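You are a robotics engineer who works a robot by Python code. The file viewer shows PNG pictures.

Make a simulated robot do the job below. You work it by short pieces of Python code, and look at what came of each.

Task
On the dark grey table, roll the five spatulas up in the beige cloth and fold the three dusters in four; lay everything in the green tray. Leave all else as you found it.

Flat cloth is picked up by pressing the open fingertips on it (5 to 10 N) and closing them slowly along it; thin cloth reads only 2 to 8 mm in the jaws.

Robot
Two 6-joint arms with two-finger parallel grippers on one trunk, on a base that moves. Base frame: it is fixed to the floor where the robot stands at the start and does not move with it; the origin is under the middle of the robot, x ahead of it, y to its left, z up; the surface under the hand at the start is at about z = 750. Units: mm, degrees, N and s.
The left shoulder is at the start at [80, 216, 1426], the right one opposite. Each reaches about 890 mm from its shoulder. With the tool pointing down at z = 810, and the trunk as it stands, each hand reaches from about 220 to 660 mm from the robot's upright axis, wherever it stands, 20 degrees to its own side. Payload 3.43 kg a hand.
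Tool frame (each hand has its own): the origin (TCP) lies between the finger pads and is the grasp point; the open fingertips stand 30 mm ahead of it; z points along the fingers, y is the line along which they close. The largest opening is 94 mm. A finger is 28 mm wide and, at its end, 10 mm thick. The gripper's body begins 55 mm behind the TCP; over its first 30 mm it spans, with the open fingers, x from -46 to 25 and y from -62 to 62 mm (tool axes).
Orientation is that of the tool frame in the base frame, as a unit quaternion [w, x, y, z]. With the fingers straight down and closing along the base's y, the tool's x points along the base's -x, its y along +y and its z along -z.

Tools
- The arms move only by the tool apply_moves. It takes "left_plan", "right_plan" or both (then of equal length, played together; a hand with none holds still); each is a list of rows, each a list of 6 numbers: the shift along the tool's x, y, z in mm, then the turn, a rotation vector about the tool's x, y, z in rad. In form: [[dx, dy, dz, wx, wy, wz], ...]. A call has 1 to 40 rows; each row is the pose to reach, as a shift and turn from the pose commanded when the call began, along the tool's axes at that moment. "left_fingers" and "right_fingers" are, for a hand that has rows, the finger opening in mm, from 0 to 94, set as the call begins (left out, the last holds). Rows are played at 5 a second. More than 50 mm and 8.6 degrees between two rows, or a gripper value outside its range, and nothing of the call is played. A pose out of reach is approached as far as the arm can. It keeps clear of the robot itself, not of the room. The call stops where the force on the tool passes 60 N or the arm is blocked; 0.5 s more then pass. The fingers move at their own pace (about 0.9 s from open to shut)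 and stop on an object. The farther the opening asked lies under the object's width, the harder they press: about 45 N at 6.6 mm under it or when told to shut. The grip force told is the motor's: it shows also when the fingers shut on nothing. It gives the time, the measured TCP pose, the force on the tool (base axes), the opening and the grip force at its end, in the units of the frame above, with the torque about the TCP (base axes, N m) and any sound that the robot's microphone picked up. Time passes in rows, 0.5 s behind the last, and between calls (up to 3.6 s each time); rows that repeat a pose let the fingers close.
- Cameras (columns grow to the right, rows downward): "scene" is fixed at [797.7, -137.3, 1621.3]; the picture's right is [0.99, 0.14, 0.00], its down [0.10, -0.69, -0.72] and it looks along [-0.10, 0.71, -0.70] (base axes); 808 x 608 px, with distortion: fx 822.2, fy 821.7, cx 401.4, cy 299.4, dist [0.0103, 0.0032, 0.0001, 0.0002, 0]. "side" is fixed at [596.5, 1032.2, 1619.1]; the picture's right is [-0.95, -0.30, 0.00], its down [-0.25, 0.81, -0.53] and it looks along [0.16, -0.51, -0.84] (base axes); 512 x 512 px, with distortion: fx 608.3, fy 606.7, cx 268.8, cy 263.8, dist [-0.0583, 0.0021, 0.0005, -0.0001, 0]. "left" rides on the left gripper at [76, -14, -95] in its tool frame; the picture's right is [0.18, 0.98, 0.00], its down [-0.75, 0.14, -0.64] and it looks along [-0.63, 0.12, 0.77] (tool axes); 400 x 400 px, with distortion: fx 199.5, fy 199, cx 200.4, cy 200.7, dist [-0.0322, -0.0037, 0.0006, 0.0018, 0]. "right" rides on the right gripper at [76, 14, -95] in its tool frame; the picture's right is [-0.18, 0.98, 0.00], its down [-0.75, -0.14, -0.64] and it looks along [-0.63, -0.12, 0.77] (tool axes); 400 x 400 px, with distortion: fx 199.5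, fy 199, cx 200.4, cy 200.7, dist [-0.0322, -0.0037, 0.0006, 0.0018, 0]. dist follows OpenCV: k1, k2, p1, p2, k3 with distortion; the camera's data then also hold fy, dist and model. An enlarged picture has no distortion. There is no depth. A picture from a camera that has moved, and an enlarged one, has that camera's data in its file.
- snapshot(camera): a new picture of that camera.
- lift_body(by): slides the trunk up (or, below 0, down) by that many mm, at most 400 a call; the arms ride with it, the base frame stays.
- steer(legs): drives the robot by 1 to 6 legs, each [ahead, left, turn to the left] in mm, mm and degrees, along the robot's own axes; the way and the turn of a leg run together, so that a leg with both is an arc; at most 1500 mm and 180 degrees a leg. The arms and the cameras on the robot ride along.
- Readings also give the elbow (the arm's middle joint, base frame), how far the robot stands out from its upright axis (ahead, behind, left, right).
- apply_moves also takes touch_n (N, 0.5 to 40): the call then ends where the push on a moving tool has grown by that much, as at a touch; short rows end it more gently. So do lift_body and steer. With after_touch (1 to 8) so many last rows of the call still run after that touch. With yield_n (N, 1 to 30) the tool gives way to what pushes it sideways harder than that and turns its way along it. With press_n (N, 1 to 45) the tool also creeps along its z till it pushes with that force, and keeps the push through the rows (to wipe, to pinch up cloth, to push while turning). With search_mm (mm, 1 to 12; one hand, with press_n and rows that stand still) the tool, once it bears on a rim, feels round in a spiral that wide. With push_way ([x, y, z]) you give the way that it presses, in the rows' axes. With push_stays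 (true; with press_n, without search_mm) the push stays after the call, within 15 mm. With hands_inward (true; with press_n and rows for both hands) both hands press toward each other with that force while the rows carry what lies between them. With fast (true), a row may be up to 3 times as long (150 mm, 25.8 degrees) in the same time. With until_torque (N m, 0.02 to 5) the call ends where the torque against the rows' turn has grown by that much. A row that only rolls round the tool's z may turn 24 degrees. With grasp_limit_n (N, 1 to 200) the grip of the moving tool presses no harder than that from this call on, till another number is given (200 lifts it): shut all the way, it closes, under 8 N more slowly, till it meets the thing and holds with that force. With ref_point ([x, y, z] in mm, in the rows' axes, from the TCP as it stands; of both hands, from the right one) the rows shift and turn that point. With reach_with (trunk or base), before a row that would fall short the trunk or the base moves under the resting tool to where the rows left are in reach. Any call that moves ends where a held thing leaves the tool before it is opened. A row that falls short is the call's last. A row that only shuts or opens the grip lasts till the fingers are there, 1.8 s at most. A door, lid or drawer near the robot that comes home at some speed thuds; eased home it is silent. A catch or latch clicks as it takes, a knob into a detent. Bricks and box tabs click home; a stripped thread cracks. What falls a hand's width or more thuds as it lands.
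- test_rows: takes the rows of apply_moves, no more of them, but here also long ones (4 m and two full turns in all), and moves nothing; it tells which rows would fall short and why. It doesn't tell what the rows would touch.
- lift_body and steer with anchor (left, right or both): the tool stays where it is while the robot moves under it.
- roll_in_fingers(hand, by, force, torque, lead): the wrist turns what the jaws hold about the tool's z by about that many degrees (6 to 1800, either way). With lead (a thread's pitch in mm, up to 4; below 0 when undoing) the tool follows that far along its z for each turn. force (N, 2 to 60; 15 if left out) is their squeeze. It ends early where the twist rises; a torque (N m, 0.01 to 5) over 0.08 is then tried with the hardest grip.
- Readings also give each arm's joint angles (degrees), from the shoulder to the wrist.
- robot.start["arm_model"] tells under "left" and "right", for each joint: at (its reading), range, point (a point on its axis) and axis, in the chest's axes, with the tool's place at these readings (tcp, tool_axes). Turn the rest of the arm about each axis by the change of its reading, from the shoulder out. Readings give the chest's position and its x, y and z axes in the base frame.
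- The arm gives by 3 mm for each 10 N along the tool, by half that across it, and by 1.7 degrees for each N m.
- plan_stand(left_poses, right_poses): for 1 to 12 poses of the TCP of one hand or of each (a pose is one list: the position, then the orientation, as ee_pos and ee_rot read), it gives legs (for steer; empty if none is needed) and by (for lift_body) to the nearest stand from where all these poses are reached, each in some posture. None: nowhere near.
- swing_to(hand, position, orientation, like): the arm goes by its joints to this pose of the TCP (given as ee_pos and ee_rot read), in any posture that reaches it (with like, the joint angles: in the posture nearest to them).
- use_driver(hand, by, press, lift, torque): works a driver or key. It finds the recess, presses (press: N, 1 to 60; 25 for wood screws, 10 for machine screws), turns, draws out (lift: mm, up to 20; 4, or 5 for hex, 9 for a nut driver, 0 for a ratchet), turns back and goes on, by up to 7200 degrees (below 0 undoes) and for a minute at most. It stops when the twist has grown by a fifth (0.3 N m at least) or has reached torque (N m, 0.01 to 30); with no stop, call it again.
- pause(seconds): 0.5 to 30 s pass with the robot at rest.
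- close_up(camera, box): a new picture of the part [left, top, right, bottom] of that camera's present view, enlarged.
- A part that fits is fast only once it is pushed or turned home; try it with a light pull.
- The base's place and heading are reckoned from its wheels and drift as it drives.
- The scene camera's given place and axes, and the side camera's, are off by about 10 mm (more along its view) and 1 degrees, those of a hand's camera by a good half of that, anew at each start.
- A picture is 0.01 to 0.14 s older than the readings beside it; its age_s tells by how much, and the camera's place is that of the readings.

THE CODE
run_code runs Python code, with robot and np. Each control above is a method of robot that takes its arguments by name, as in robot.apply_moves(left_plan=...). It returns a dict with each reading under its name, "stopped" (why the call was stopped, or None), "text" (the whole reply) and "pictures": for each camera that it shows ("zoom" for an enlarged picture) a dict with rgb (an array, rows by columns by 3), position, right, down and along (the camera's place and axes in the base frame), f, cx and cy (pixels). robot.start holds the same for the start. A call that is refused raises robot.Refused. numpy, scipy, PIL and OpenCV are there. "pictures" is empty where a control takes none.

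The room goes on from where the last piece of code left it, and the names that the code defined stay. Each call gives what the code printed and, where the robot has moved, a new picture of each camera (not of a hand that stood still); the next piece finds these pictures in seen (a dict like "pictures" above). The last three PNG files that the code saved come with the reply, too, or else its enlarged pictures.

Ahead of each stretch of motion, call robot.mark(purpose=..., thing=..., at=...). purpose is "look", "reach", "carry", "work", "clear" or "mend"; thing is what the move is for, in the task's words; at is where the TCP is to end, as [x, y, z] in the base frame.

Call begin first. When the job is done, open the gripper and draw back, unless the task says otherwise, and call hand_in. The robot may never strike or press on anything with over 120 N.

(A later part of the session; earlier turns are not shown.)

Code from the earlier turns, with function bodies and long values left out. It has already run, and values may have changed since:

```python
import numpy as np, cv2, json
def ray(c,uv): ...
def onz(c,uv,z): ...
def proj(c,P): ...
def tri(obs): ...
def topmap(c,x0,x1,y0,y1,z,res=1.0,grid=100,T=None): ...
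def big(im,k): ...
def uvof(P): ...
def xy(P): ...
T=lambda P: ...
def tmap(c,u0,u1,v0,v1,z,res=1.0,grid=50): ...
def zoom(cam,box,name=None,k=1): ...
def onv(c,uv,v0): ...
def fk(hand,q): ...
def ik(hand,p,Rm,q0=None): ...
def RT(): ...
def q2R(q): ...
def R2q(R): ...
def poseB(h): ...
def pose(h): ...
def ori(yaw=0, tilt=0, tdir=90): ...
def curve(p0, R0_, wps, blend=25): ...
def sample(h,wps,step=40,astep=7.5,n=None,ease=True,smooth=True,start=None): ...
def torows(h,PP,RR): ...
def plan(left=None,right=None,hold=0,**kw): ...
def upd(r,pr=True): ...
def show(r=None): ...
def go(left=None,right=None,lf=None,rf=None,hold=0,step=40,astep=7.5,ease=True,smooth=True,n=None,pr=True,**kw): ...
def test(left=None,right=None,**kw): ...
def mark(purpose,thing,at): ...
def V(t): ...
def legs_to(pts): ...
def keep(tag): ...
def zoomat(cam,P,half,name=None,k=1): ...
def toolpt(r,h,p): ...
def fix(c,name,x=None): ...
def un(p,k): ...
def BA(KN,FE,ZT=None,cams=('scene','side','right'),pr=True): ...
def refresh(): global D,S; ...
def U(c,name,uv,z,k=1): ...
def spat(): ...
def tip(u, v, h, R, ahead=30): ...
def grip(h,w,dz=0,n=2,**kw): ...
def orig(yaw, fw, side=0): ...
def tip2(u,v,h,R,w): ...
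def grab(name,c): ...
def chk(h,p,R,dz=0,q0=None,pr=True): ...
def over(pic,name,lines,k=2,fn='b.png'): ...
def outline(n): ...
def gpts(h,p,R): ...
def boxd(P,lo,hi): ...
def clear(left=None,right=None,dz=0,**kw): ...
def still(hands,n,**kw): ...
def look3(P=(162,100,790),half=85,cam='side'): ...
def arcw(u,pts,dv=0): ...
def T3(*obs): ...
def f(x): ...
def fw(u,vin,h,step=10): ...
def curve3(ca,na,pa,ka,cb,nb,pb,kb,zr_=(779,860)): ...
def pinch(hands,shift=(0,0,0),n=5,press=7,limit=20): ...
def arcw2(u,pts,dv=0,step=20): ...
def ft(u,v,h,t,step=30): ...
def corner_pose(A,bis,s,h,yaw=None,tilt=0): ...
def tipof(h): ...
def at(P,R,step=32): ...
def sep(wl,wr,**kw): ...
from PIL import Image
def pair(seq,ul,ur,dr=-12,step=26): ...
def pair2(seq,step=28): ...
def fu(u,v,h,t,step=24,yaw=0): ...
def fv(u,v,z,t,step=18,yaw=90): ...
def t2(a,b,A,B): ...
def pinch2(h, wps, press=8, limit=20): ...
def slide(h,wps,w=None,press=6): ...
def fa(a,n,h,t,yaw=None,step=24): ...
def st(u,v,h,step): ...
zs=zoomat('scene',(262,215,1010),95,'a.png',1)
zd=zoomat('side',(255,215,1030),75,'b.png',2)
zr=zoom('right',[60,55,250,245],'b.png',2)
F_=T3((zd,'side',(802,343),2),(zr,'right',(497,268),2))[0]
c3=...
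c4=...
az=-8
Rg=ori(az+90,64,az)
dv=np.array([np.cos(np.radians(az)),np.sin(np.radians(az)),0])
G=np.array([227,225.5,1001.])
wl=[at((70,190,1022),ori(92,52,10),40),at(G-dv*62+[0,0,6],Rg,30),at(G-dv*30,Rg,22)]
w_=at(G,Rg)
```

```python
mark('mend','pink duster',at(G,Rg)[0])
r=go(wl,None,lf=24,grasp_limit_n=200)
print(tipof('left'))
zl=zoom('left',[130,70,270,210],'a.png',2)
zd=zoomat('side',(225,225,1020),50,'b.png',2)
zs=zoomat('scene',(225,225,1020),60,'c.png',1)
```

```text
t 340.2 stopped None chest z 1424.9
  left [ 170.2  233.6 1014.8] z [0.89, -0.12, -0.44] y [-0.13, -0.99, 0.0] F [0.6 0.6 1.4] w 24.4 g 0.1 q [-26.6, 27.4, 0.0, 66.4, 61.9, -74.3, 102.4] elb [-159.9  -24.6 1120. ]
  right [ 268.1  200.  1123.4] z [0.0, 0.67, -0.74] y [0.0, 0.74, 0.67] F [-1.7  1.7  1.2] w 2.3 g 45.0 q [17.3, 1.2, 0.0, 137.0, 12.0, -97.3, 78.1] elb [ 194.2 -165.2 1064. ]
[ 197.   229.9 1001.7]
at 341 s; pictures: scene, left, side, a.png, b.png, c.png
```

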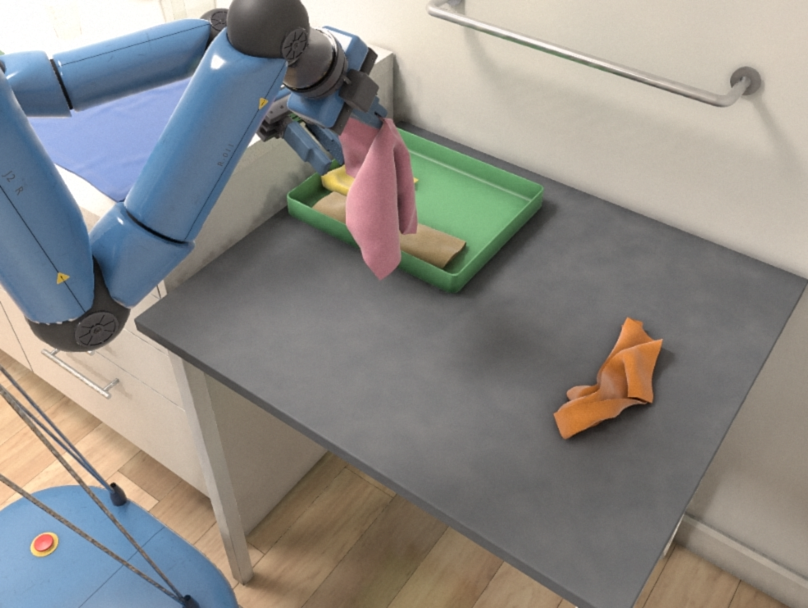

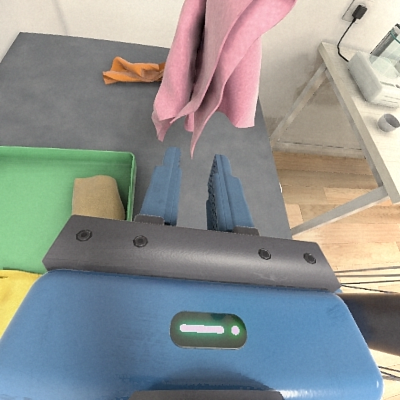

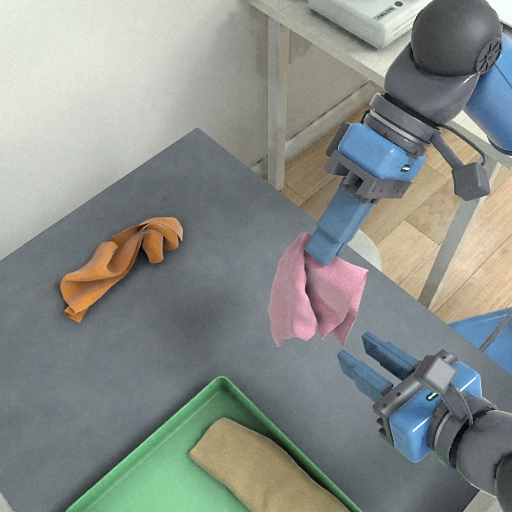

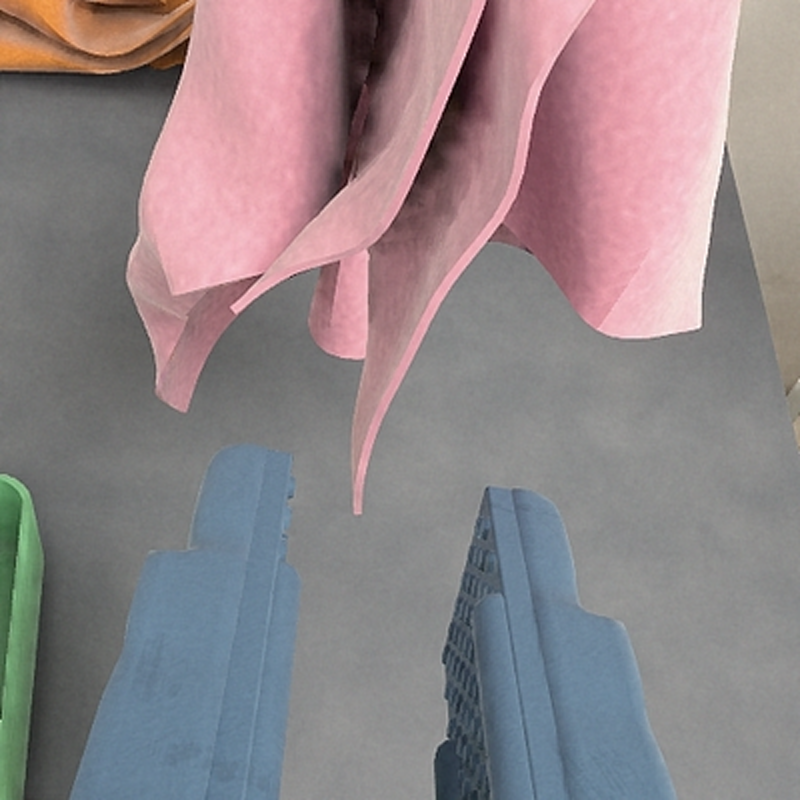

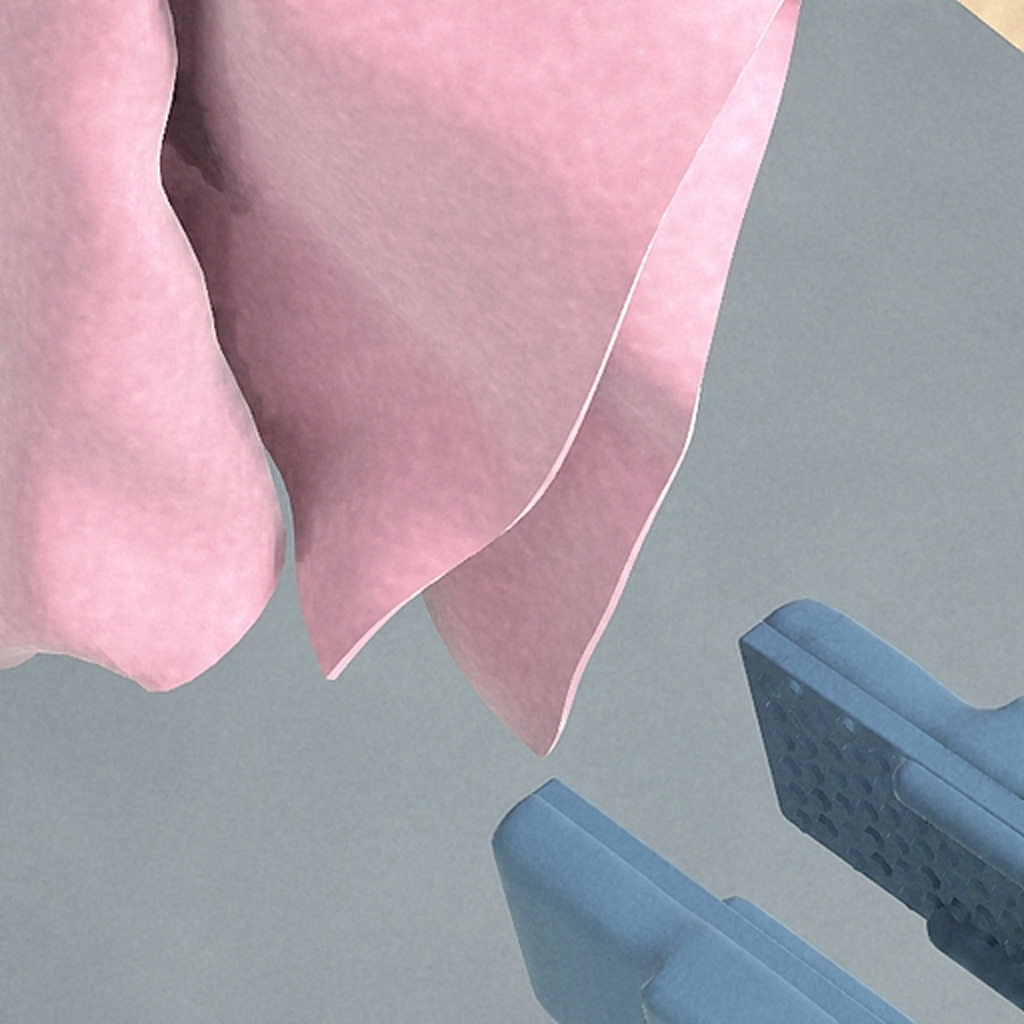

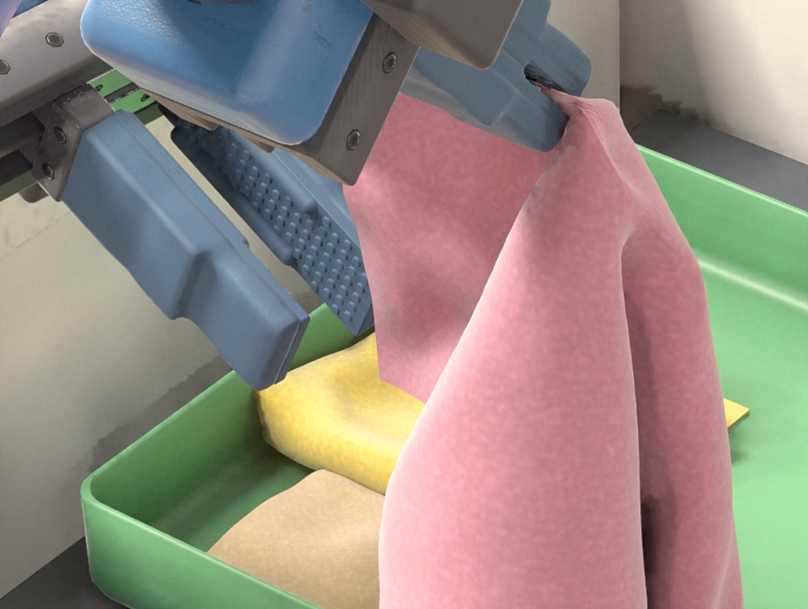

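```python
A1=T3((zl,'left',(358,513),2),(zd,'side',(546,756),2),(zs,'scene',(380,378),1));print(A1)
A2=T3((zl,'left',(236,309),2),(zd,'side',(331,680),2));print(A2)
A1=A1[0]
G=A1+dv*18+[0,-2,8];print(G, Rg.T@(A1-G), Rg.T@(A2[0]-G))
r=go([at(G,Rg,12)],None)
r=still(['left'],3,left_fingers=0)
zd=zoomat('side',(225,225,1020),50,'b.png',2)
```

```text
(array([211.7, 229.8, 990.4]), [1.1, 1.1, 0.6])
(array([ 227.6,  249.4, 1014.4]), [0.9, 0.9])
[229.6 225.3 998.4] [-15.2  -2.  -12.9] [ 12.  -23.6 -11.8]
t 342.1 stopped None chest z 1424.9
  left [ 202.7  229.8 1011.3] z [0.89, -0.13, -0.44] y [-0.15, -0.99, -0.0] F [0.3 0.1 1.3] w 24.4 g 0.1 q [-30.0, 30.2, 0.0, 61.4, 61.5, -70.7, 101.6] elb [-141.8  -18.  1130. ]
  right [ 267.9  200.3 1123.3] z [0.0, 0.67, -0.74] y [0.0, 0.74, 0.67] F [-1.8  1.8  1.3] w 2.3 g 45.0 q [17.3, 1.2, 0.0, 137.0, 12.0, -97.3, 78.1] elb [ 194.2 -165.2 1064. ]
t 343.4 stopped None chest z 1424.9
  left [ 203.4  229.3 1011.2] z [0.89, -0.13, -0.44] y [-0.14, -0.99, -0.0] F [0.5 0.5 1.8] w 3.3 g 44.8 q [-30.1, 30.1, 0.0, 61.5, 61.5, -70.6, 101.7] elb [-141.8  -18.  1130. ]
  right [ 267.9  200.4 1123.2] z [0.0, 0.67, -0.74] y [0.0, 0.74, 0.67] F [-1.9  1.7  1. ] w 2.3 g 44.9 q [17.3, 1.2, 0.0, 137.0, 12.0, -97.3, 78.1] elb [ 194.2 -165.2 1064. ]
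at 343 s; pictures: scene, left, side, b.png
```

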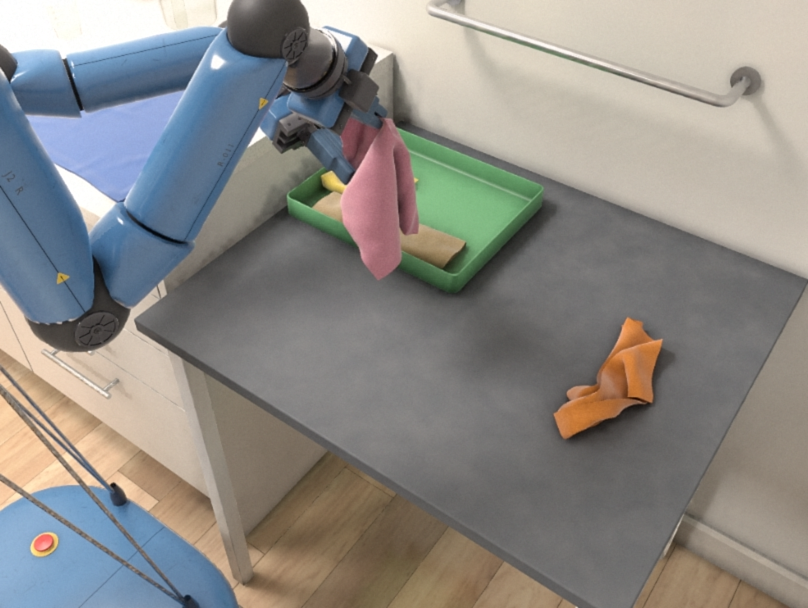

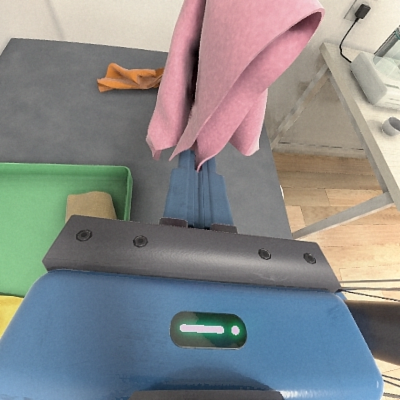

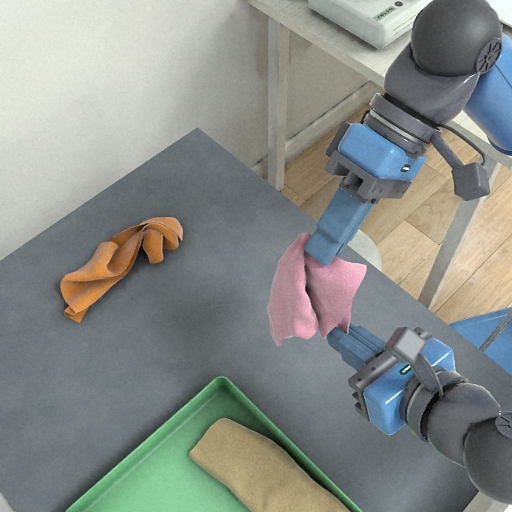

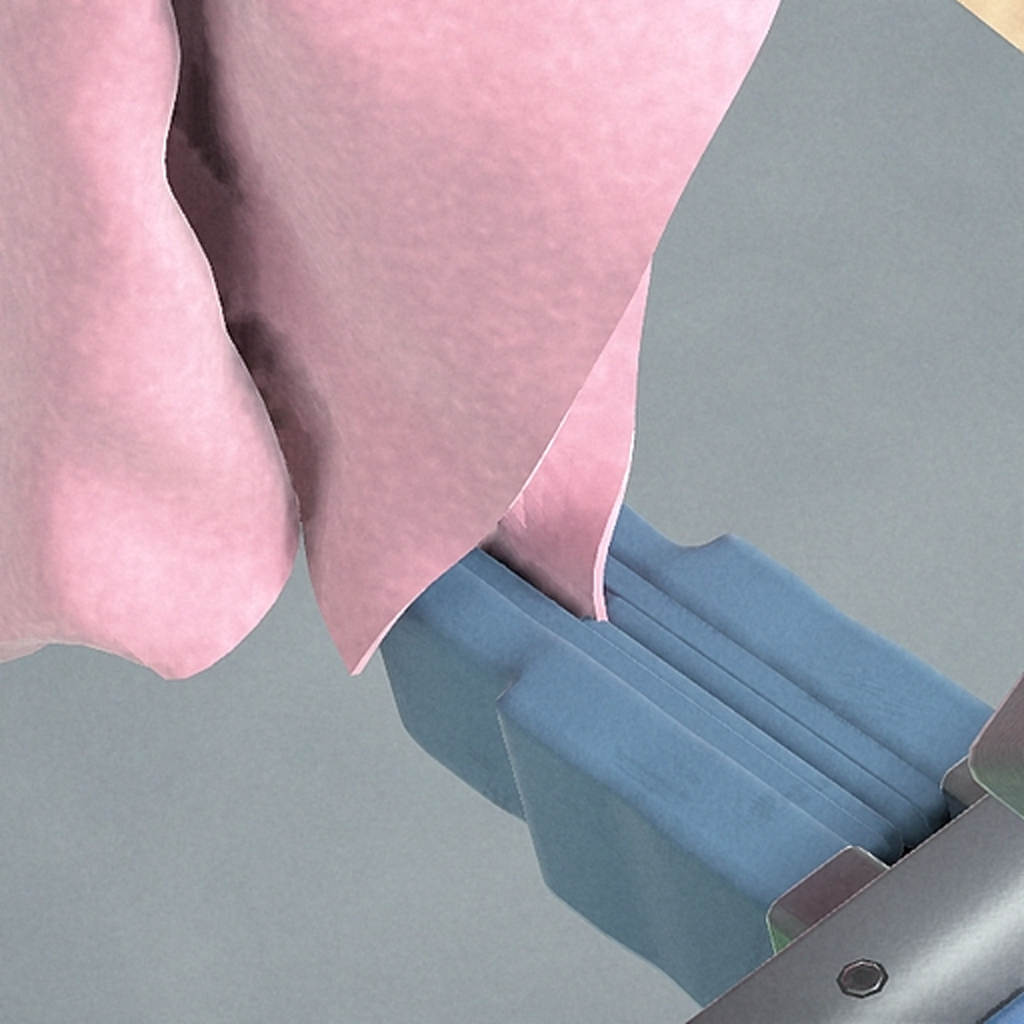

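```python
wl1=[at((222,215,1065),ori(84,56,-4),26),at((208,205,1125),ori(86,48,4),26)]
wr1=[fv(296,217,1100,41,26,-90),fv(312,212,1100,38,26,-90)]
clear(wl1,wr1);print(sep(wl1,wr1))
print(robot.test_rows(**plan(wl1,wr1))['text'][:300])
for P_,R_ in [((140,195,1150),ori(90,35,50)),((140,195,1150),ori(90,40,70)),((120,195,1150),ori(90,44,90))]:
    w_=at(P_,R_);chk('left',w_[0],w_[1])
for az in (120,150,180,200):
    w_=at((260,190,935),ori(az-90,52,az));chk('right',w_[0],w_[1],q0=[10,0,0,100,0,-80,-60])
```

```text
{'left ik': 0, 'left j6': -90, 'left j7': 133, 'left table': 228, 'right ik': 0, 'right j6': -104, 'right j7': 78, 'right table': 263, 'arms': 49}
sep [101.  88.  79.  78.  85.  99. 107.]
[101.4  87.5  79.2  78.2  85.3  98.8 107.2]
every row is in reach
left err 0.0 q [ -45.   27.    0.  115.   -4. -106.  134.] elbow [-110.  -66. 1118.] wrist [  53.   92. 1342.]
left err 0.0 q [ -52.   25.    0.  114.  -21. -103.  131.] elbow [-100.  -88. 1114.] wrist [  88.   53. 1330.]
left err 0.0 q [ -57.   26.    0.  110.  -38. -105.  127.] elbow [ -89. -100. 1115.] wrist [ 120.   32. 1319.]
right err 0.0 q [ 35. -10.   0. 110.  47. -78. -67.] elbow [ 165. -229. 1062.] wrist [ 353.   30. 1080.]
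right err 0.0 q [  38.    5.    0.   94.   53. -102.  -88.] elbow [ 223. -154. 1067.] wrist [ 420.   97. 1080.]
right err 13.9 q [  33.   19.    0.   74.   49. -115. -110.] elbow [ 265.  -81. 1094.] wrist [ 441.  185. 1074.]
right err 37.2 q [  28.   44.    0.   25.   35. -115. -138.] elbow [ 314.   38. 1191.] wrist [ 449.  288. 1045.]
at 347 s; pictures: scene, side
```

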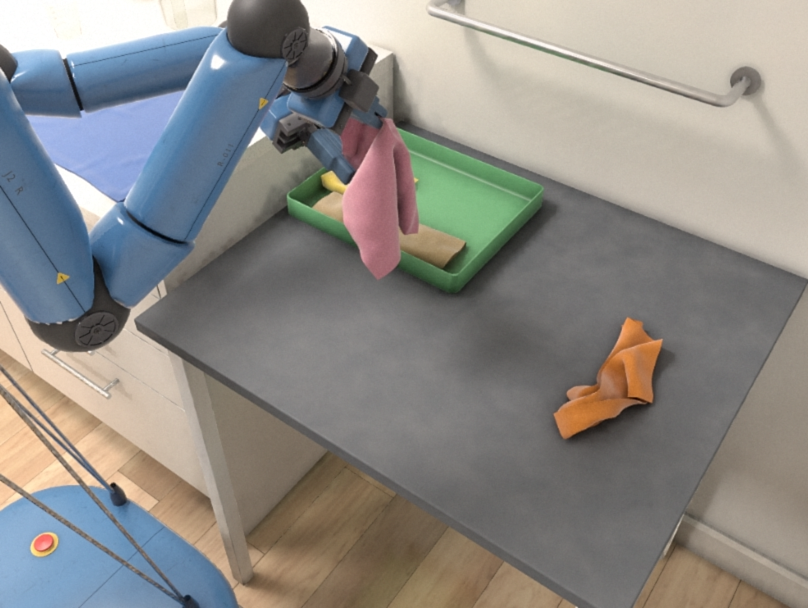

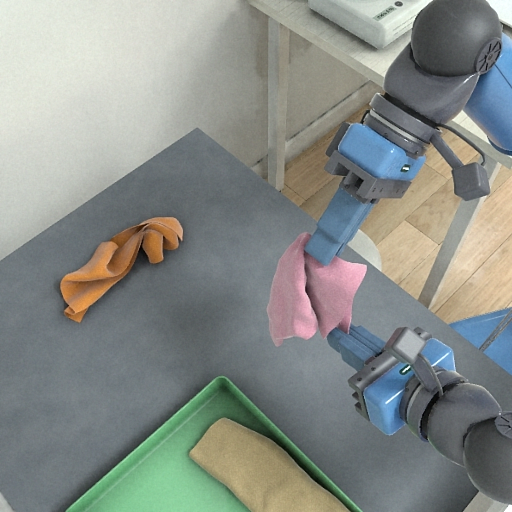

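```python
wl1=[at((216,215,1062),ori(84,57,-4),26),at((206,205,1122),ori(86,48,4),26)]
wr1=[fv(302,217,1098,41,26,-90),fv(310,212,1096,38,26,-90)]
clear(wl1,wr1);print(sep(wl1,wr1))
mark('mend','pink duster',wl1[-1][0])
r=go(wl1,wr1)
wl2=[at((200,204,1128),ori(86,47,6),8),at((170,200,1145),ori(86,42,20),20),at((165,200,1150),ori(85,40,35),20)]
wr2=[fv(314,204,1102,36,10,-90),at((360,175,1090),ori(-55,34,100),36),at((375,160,1020),ori(5,40,120),36),at((350,150,985),ori(40,48,132),36)]
clear(wl2,wr2)
print(robot.test_rows(**plan(wl2,wr2))['text'][:300])
```

```text
{'left ik': 0, 'left j6': -90, 'left j7': 133, 'left table': 227, 'right ik': 0, 'right j6': -103, 'right j7': 78, 'right table': 264, 'arms': 49}
sep [103.  92.  85.  85.  91. 101. 107.]
[102.7  91.6  85.5  85.3  91.1 101.2 107.4]
t 349.1 stopped None chest z 1424.9
  left [ 185.5  202.9 1139.6] z [0.74, 0.05, -0.67] y [-0.02, -1.0, -0.1] F [11.3  1.9 -6.7] w 4.0 g 45.1 q [-35.2, 28.6, 0.0, 96.7, 34.5, -90.2, 133.6] elb [-129.8  -35.4 1125. ]
  right [ 306.6  193.1 1122.2] z [-0.01, 0.62, -0.79] y [0.0, 0.79, 0.62] F [-11.3  -0.9   4.2] w 2.3 g 44.7 q [24.6, 4.8, 0.0, 134.4, 16.5, -103.6, 73.7] elb [ 209.  -146.6 1067. ]
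{'left ik': 0, 'left j6': -99, 'left j7': 134, 'left table': 303, 'right ik': 0, 'right j6': -112, 'right j7': 75, 'right table': 209, 'arms': 50}
every row is in reach
at 349 s; pictures: scene, right, left, side
```

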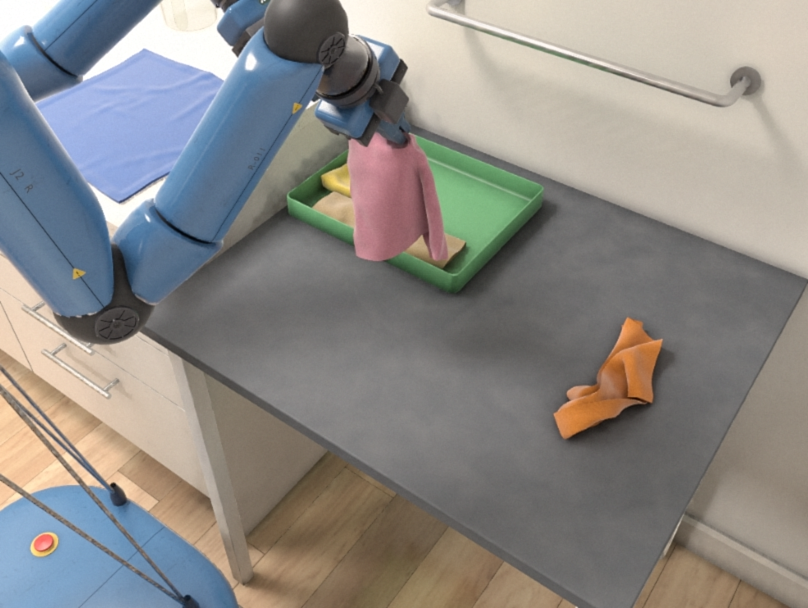

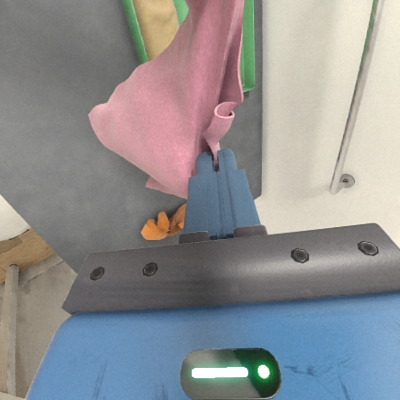

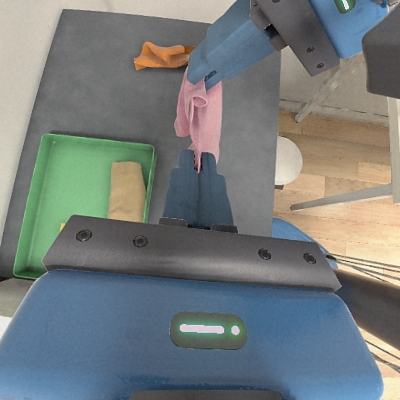

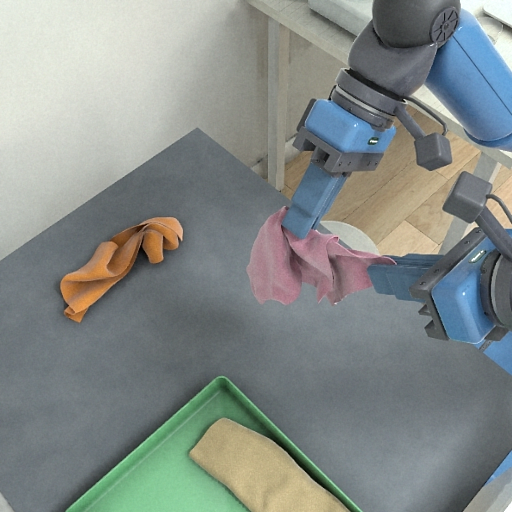

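```python
wl2=[at((208,204,1120),ori(86,48,4),1.0),at((190,202,1135),ori(86,45,12),14),at((165,200,1150),ori(85,40,35),10)]
wr2=[fv(302,207,1100,37,3,-90),at((345,175,1095),ori(-62,33,98),36),at((375,160,1025),ori(0,40,120),36),at((350,150,985),ori(40,48,132),36)]
a=plan(wl2,wr2);print(np.round(np.array(a['left_plan'])[:7,:3],1),np.round(np.array(a['right_plan'])[:7,:3],1))
clear(wl2,wr2)
r=go(wl2,wr2,rf=36)
```

```text
[[  0.1   0.    0.1]
 [  0.3   0.2   0.1]
 [  0.5   0.4  -0.1]
 [  0.8   0.7  -1. ]
 [  1.    1.1  -3.8]
 [  1.2   1.7  -8. ]
 [  1.4   2.3 -12.9]] [[  2.5   0.2  -0.7]
 [  4.5  -0.8  -2.6]
 [  3.8  -3.3  -4.7]
 [ -6.6 -10.1  -9.5]
 [-22.9 -19.  -15.3]
 [-37.4 -26.6 -19.5]
 [-45.2 -31.  -20. ]]
{'left ik': 0, 'left j6': -99, 'left j7': 134, 'left table': 303, 'right ik': 0, 'right j6': -113, 'right j7': 75, 'right table': 209, 'arms': 42}
t 355.4 stopped None chest z 1424.9
  left [ 146.3  189.4 1175.1] z [0.54, 0.37, -0.76] y [0.04, -0.91, -0.42] F [2.3 2.3 0.7] w 3.6 g 45.3 q [-41.7, 25.7, 0.0, 113.4, 8.4, -98.9, 131.7] elb [-122.4  -61.  1115. ]
  right [ 368.6  132.5 1004.2] z [-0.49, 0.55, -0.68] y [-0.76, -0.65, 0.02] F [-1.  -0.7  0.1] w 36.3 g 0.1 q [51.1, 3.2, 0.0, 107.6, 49.9, -106.3, -74.8] elb [ 224.5 -172.4 1065. ]
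at 355 s; pictures: scene, right, left, side
```

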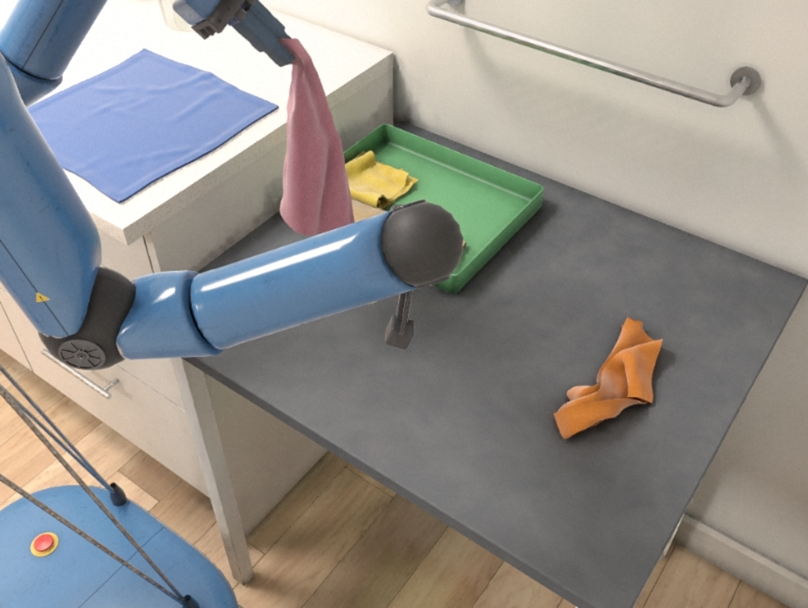

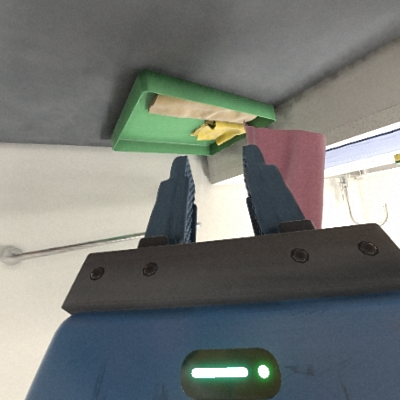

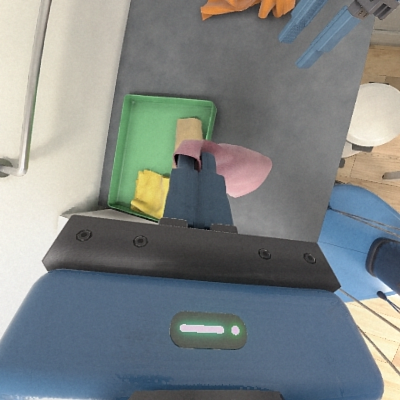

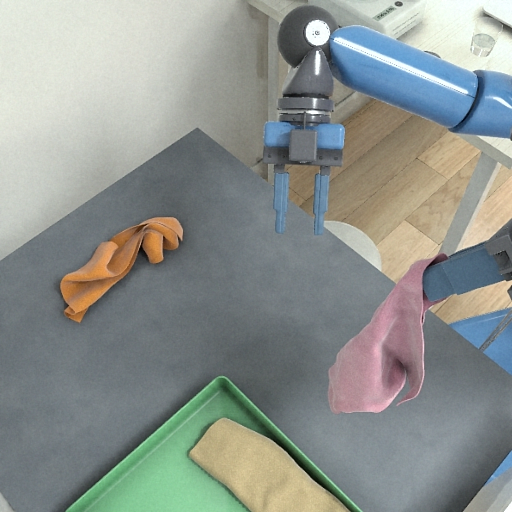

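```python
zs=zoomat('scene',(170,195,1020),115,'a.png',1)
zd=zoomat('side',(175,200,1030),90,'b.png',2)
zr=zoom('right',[215,105,355,245])
zl=zoom('left',[160,105,290,235])
Image.fromarray(np.concatenate([big(zl['rgb'],2),big(zr['rgb'],2)],1)).save('c.png')
```

```text
at 360 s; pictures: a.png, b.png, c.png
```

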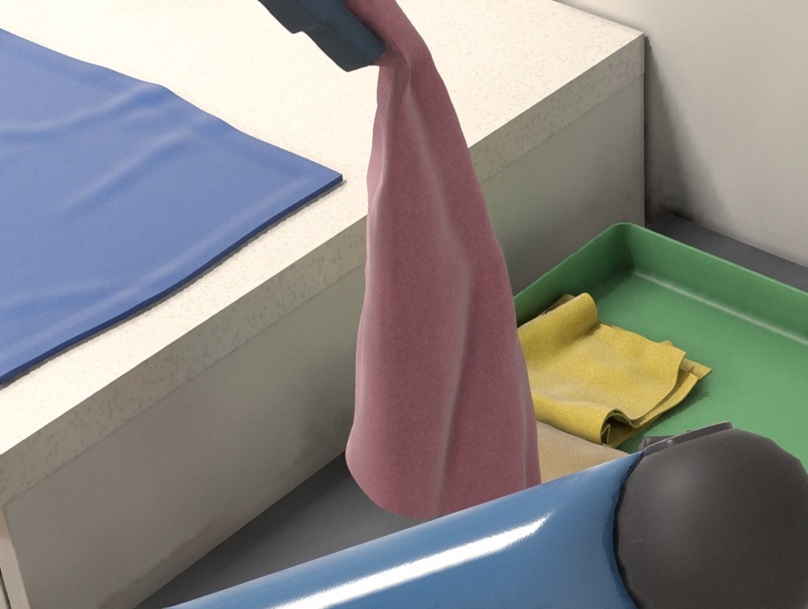

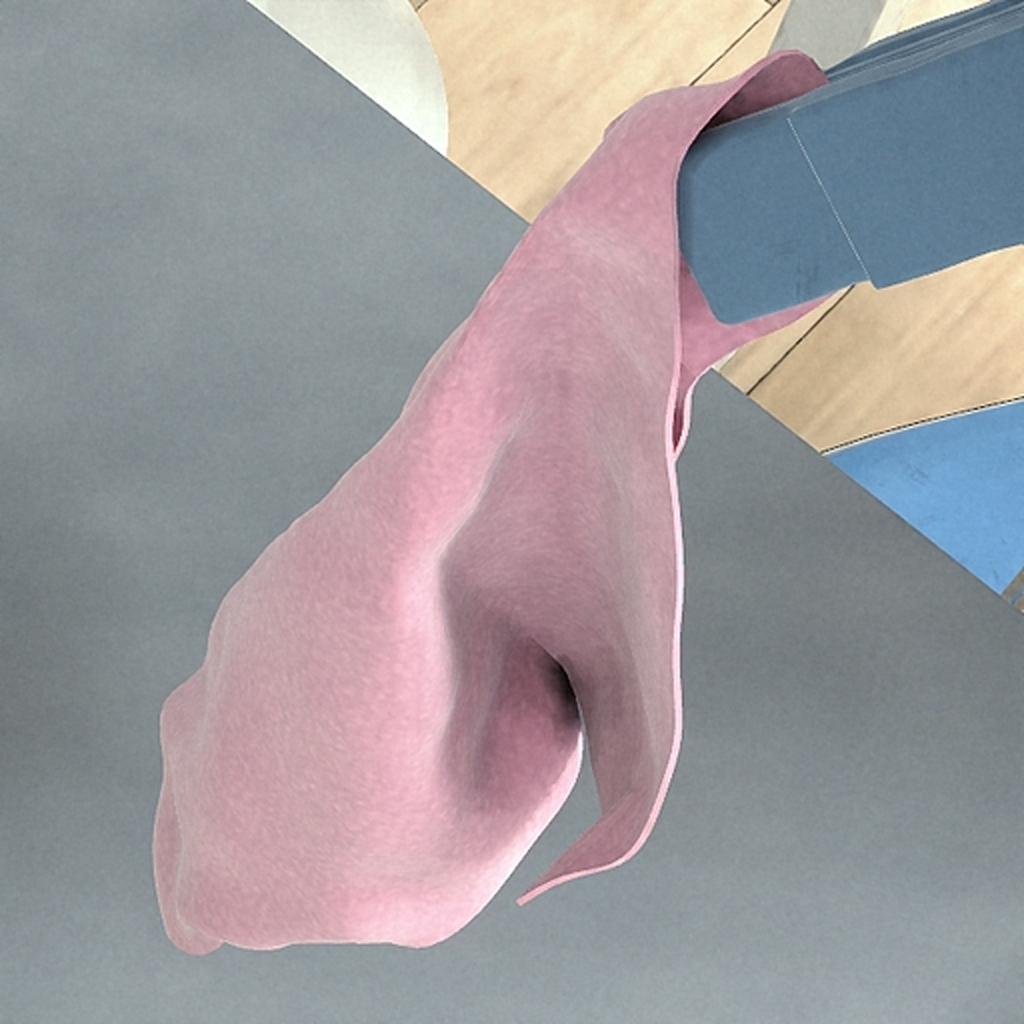

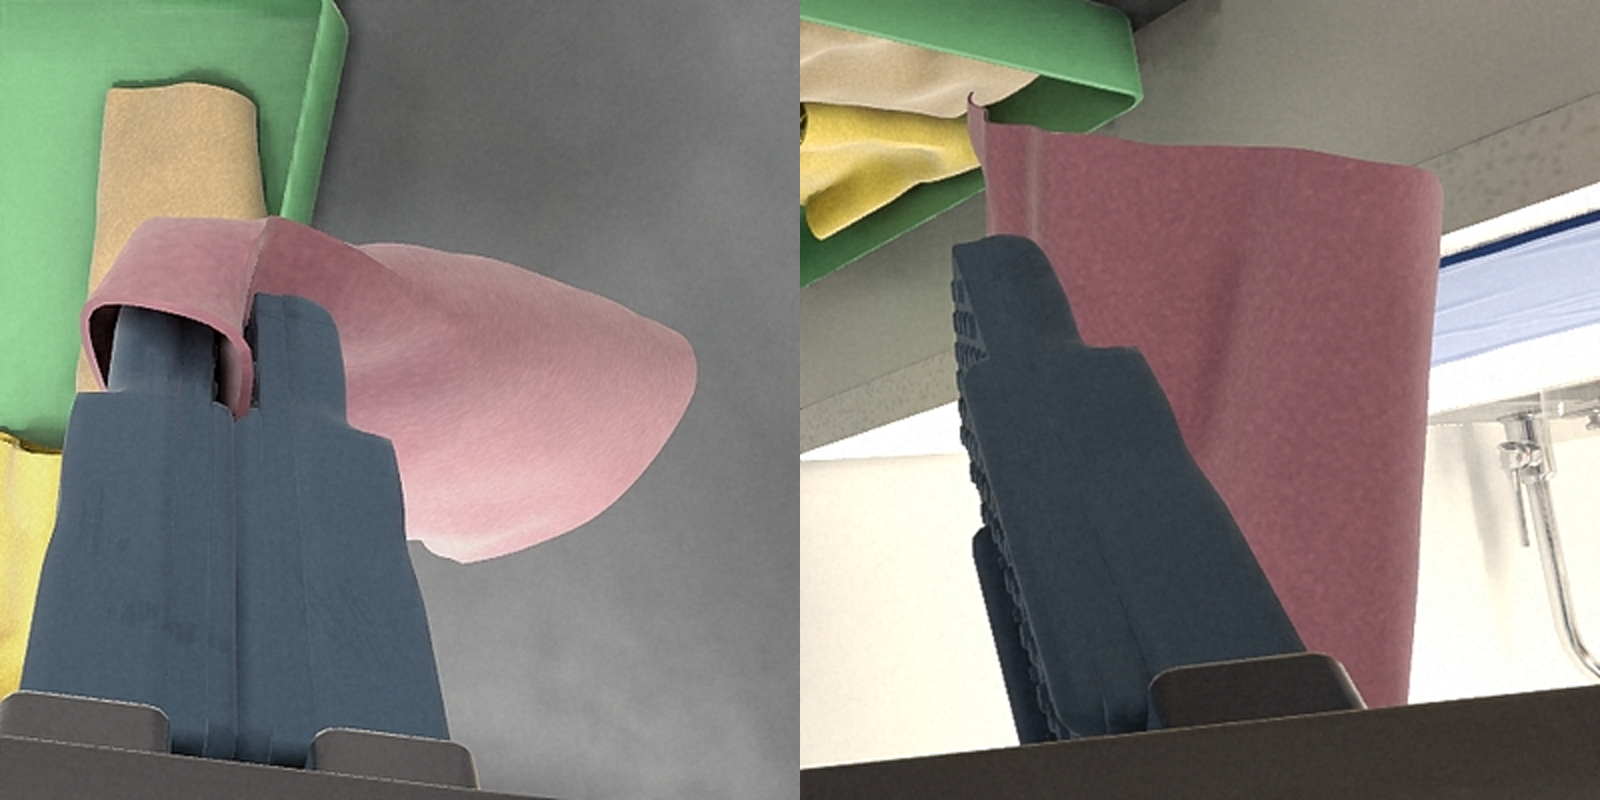

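```python
print(tipof('left'))
for uv,zz in [((680,170),1140),((678,400),1070),((682,700),1000),((650,830),965),((625,862),955),((518,903),940),((518,903),925),((600,815),950),((600,815),930)]:
    print(uv,U(zd,'side',uv,zz,2)[0].round())
print(T3((zd,'side',(200,950),2),(zr,'right',(172,95),2)))
for P_,R_ in [((260,185,1125),ori(-45,18,-30)),((270,190,1125),ori(-45,20,0)),((280,165,1125),ori(-45,22,-40)),((280,175,1120),ori(-55,20,-30))]:
    w_=at(P_,R_);chk('left',w_[0],w_[1],q0=[-45,50,0,60,0,-100,0])
for az in (120,135,150,165):
    w_=at((305,180,905),ori(az-90,52,az));chk('right',w_[0],w_[1])
```

```text
[ 162.4  200.6 1152.4]
(680, 170) [ 173.  189. 1140.]
(678, 400) [ 160.  182. 1070.]
(682, 700) [ 133.  192. 1000.]
(650, 830) [124. 202. 965.]
(625, 862) [124. 206. 955.]
(518, 903) [136. 221. 940.]
(518, 903) [137. 215. 925.]
(600, 815) [134. 200. 950.]
(600, 815) [136. 191. 930.]
(array([187.5, 255. , 871.1]), [4.2, 4.2])
left err 0.0 q [ -46.   54.    0.   62.   18. -110.    9.] elbow [ -22.   14. 1242.] wrist [ 197.  221. 1349.]
left err 0.0 q [ -48.   49.    0.   72.   14. -105.    9.] elbow [ -28.   -4. 1215.] wrist [ 190.  190. 1346.]
left err 0.0 q [ -47.   56.    0.   57.   23. -108.   11.] elbow [ -14.   14. 1253.] wrist [ 213.  222. 1343.]
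left err 0.0 q [ -47.   55.    0.   59.   20. -107.   -0.] elbow [ -16.   10. 1246.] wrist [ 210.  215. 1341.]
right err 0.0 q [ 43.  -7.   0. 101.  50. -80. -76.] elbow [ 177. -211. 1061.] wrist [ 398.   20. 1050.]
right err 0.0 q [ 44.   1.   0.  93.  52. -93. -87.] elbow [ 210. -177. 1063.] wrist [ 436.   49. 1050.]
right err 0.0 q [  43.    9.    0.   84.   52. -103.  -97.] elbow [ 244. -142. 1072.] wrist [ 465.   87. 1050.]
right err 0.0 q [  41.   16.    0.   73.   49. -111. -107.] elbow [ 272. -105. 1088.] wrist [ 484.  132. 1050.]
at 360 s; pictures: none, as the robot has not moved
```

```python
wl=[at((215,200,1140),ori(25,29,12),30),at((255,190,1128),ori(-45,21,-22),30)]
wr=[at((378,112,935),ori(42,50,132),30)]
clear(wl,wr)
t_=robot.test_rows(**plan(wl,wr))['text'];print(t_[:300])
if 'every row' in t_:
    mark('mend','pink duster',wl[-1][0])
    r=go(wl,wr)
```

```text
{'left ik': 0, 'left j6': -109, 'left j7': 128, 'left table': 304, 'right ik': 0, 'right j6': -106, 'right j7': 89, 'right table': 153, 'arms': 186}
every row is in reach
t 363.6 stopped None chest z 1424.9
  left [ 245.3  194.3 1155.3] z [0.33, -0.14, -0.94] y [-0.65, 0.68, -0.33] F [0.8 0.7 0.6] w 3.3 g 45.3 q [-44.7, 51.5, 0.0, 67.1, 20.1, -109.1, 8.6] elb [ -33.    12.8 1228. ]
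  right [394.2  94.9 954. ] z [-0.51, 0.57, -0.64] y [-0.75, -0.67, -0.0] F [-2.  -0.4  1. ] w 36.3 g 0.1 q [59.1, 2.0, 0.0, 98.6, 51.2, -105.8, -89.2] elb [ 223.1 -182.3 1064. ]
at 364 s; pictures: scene, right, left, side
```

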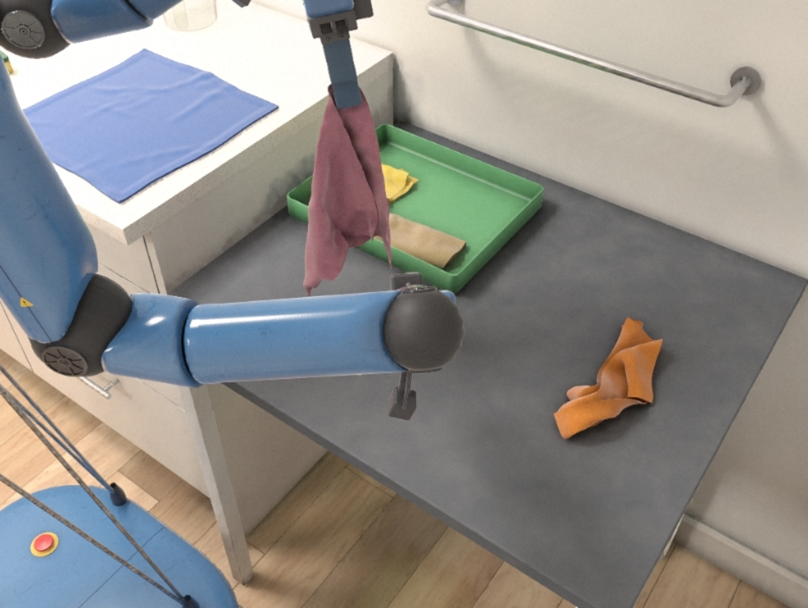

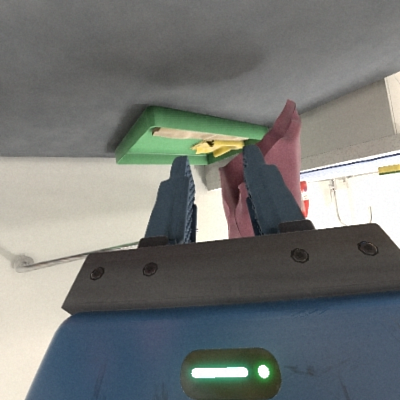

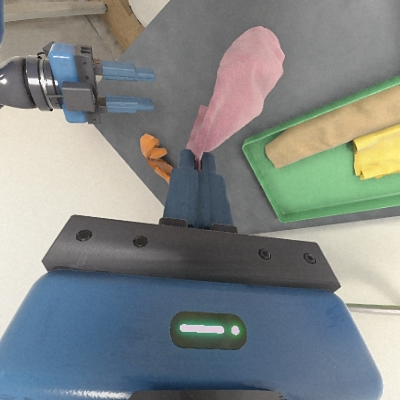

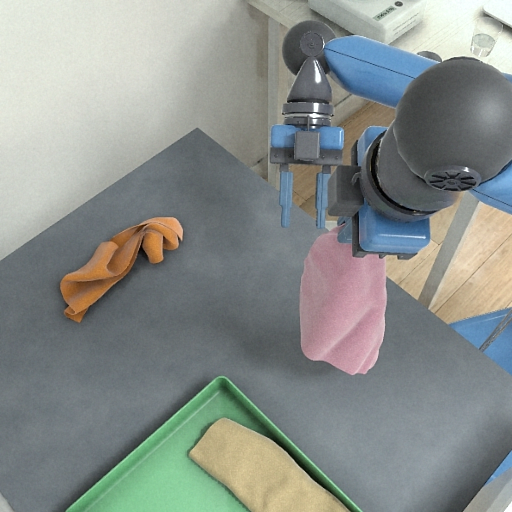

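```python
zs=zoomat('scene',(262,190,950),85,'a.png',1)
zd=zoomat('side',(262,195,960),75,'b.png',2)
zr=zoom('right',[185,90,335,240])
zl=zoom('left',[150,15,310,175])
Image.fromarray(np.concatenate([big(zl['rgb'],2),big(zr['rgb'],2)],1)).save('c.png')
```

```text
at 367 s; pictures: a.png, b.png, c.png
```

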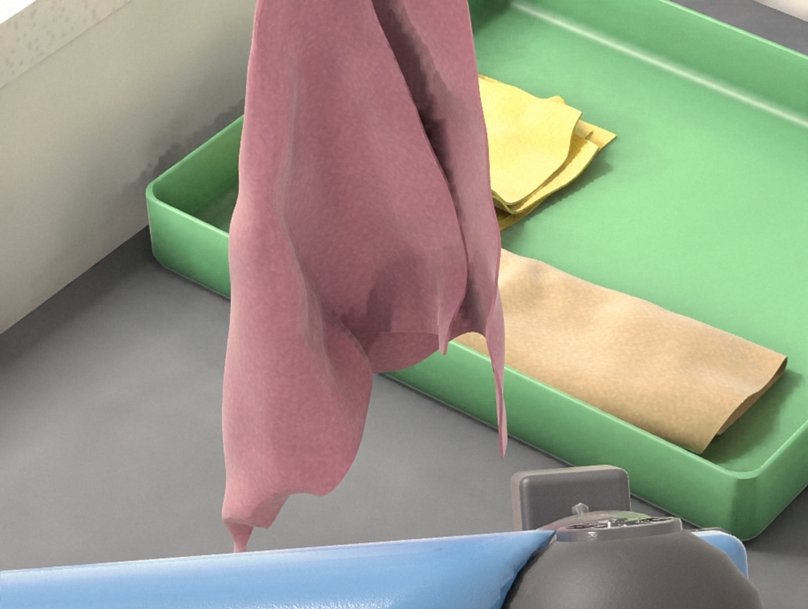

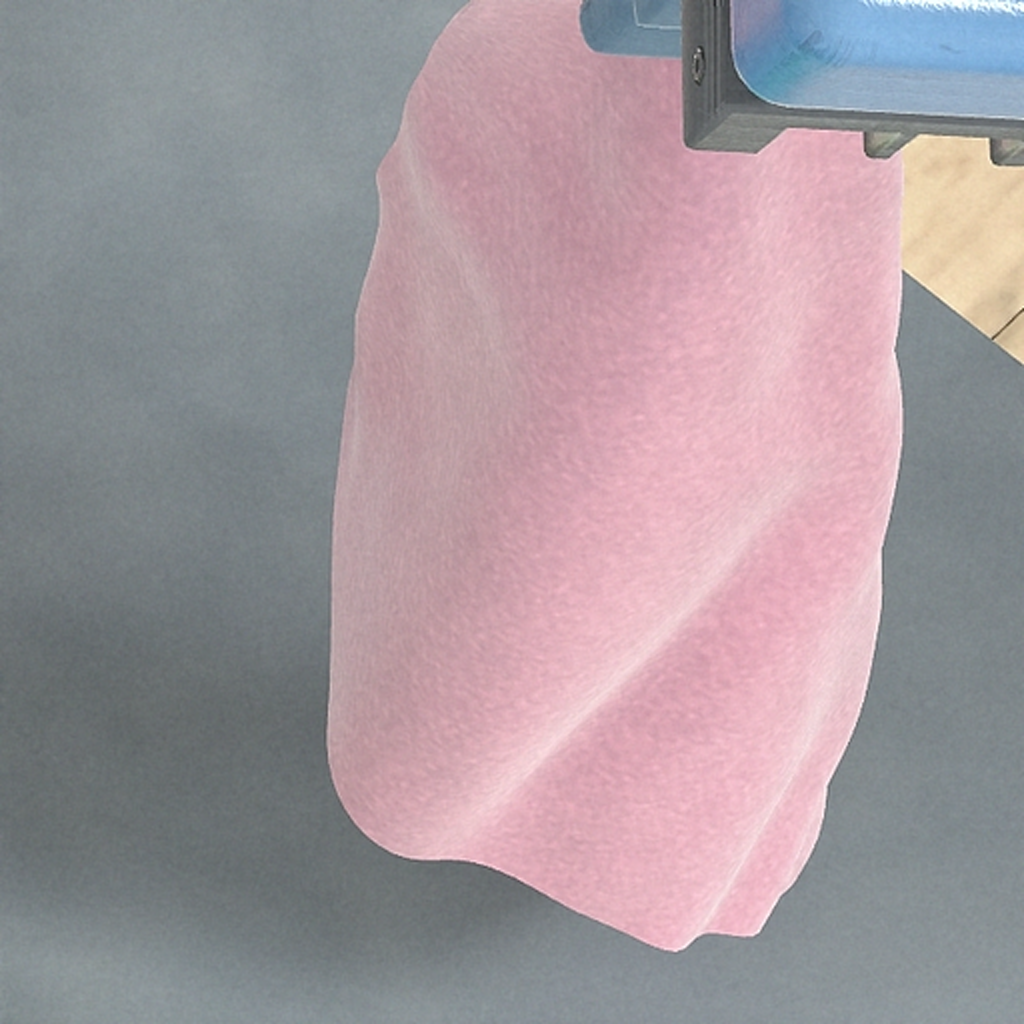

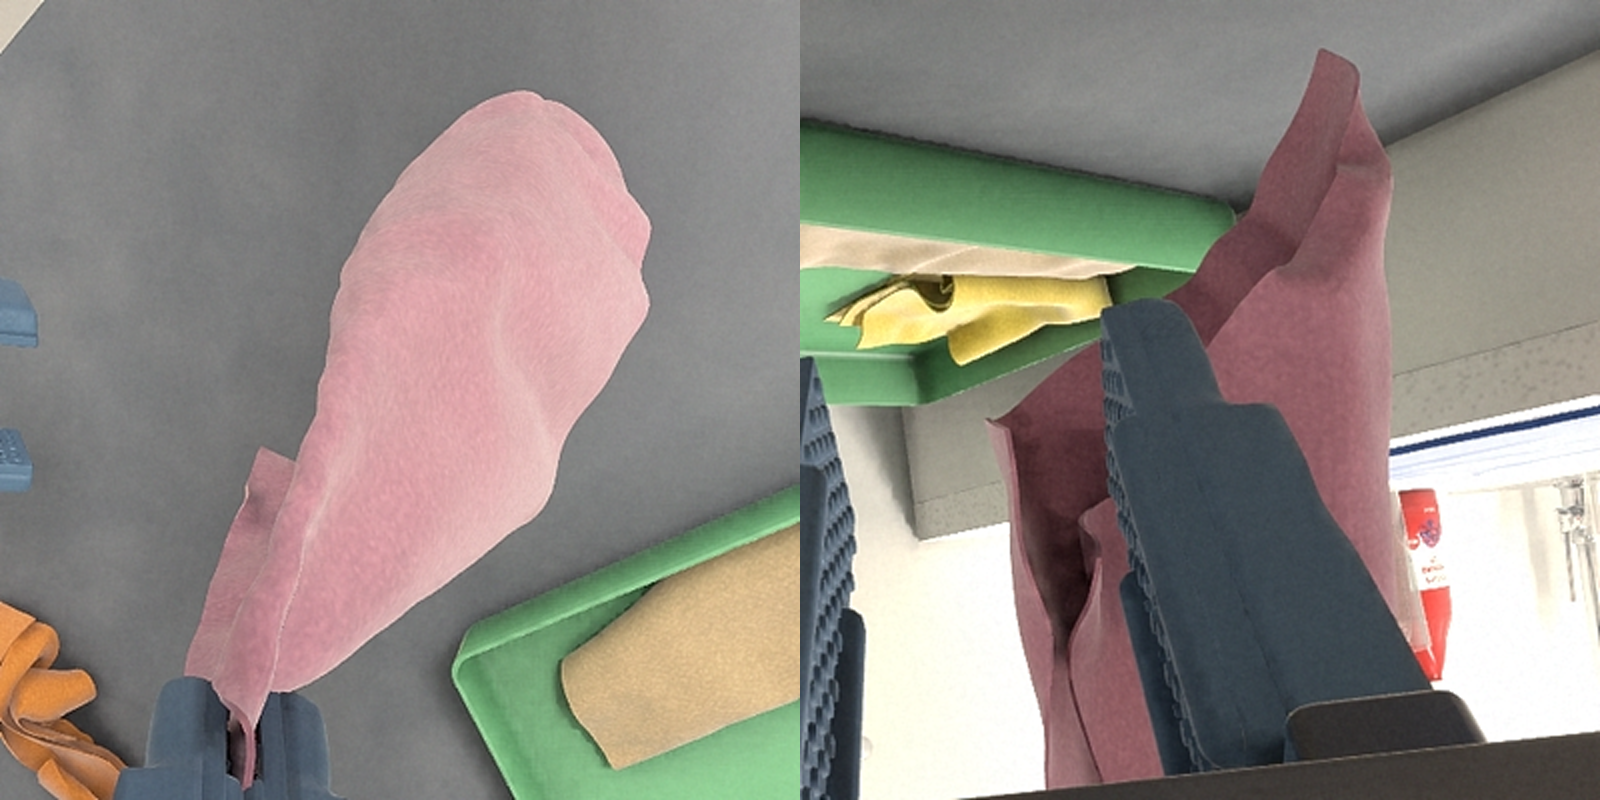

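```python
print('B',T3((zs,'scene',(503,456),1),(zr,'right',(187,420),2),(zl,'left',(260,447),2)),T3((zs,'scene',(503,456),1),(zr,'right',(187,420),2)))
print('A2',T3((zs,'scene',(443,353),1),(zr,'right',(280,520),2)))
zs2=zoomat('scene',(285,185,945),35,'a.png',1)
zr2=zoom('right',[210,160,270,220],'b.png',2)
```

```text
B (array([321.2, 170. , 921.7]), [1.9, 2.6, 2.2]) (array([318.7, 174.5, 919.9]), [1.3, 1.3])
A2 (array([283.7, 185.5, 942.6]), [0.8, 0.8])
at 367 s; pictures: a.png, b.png
```

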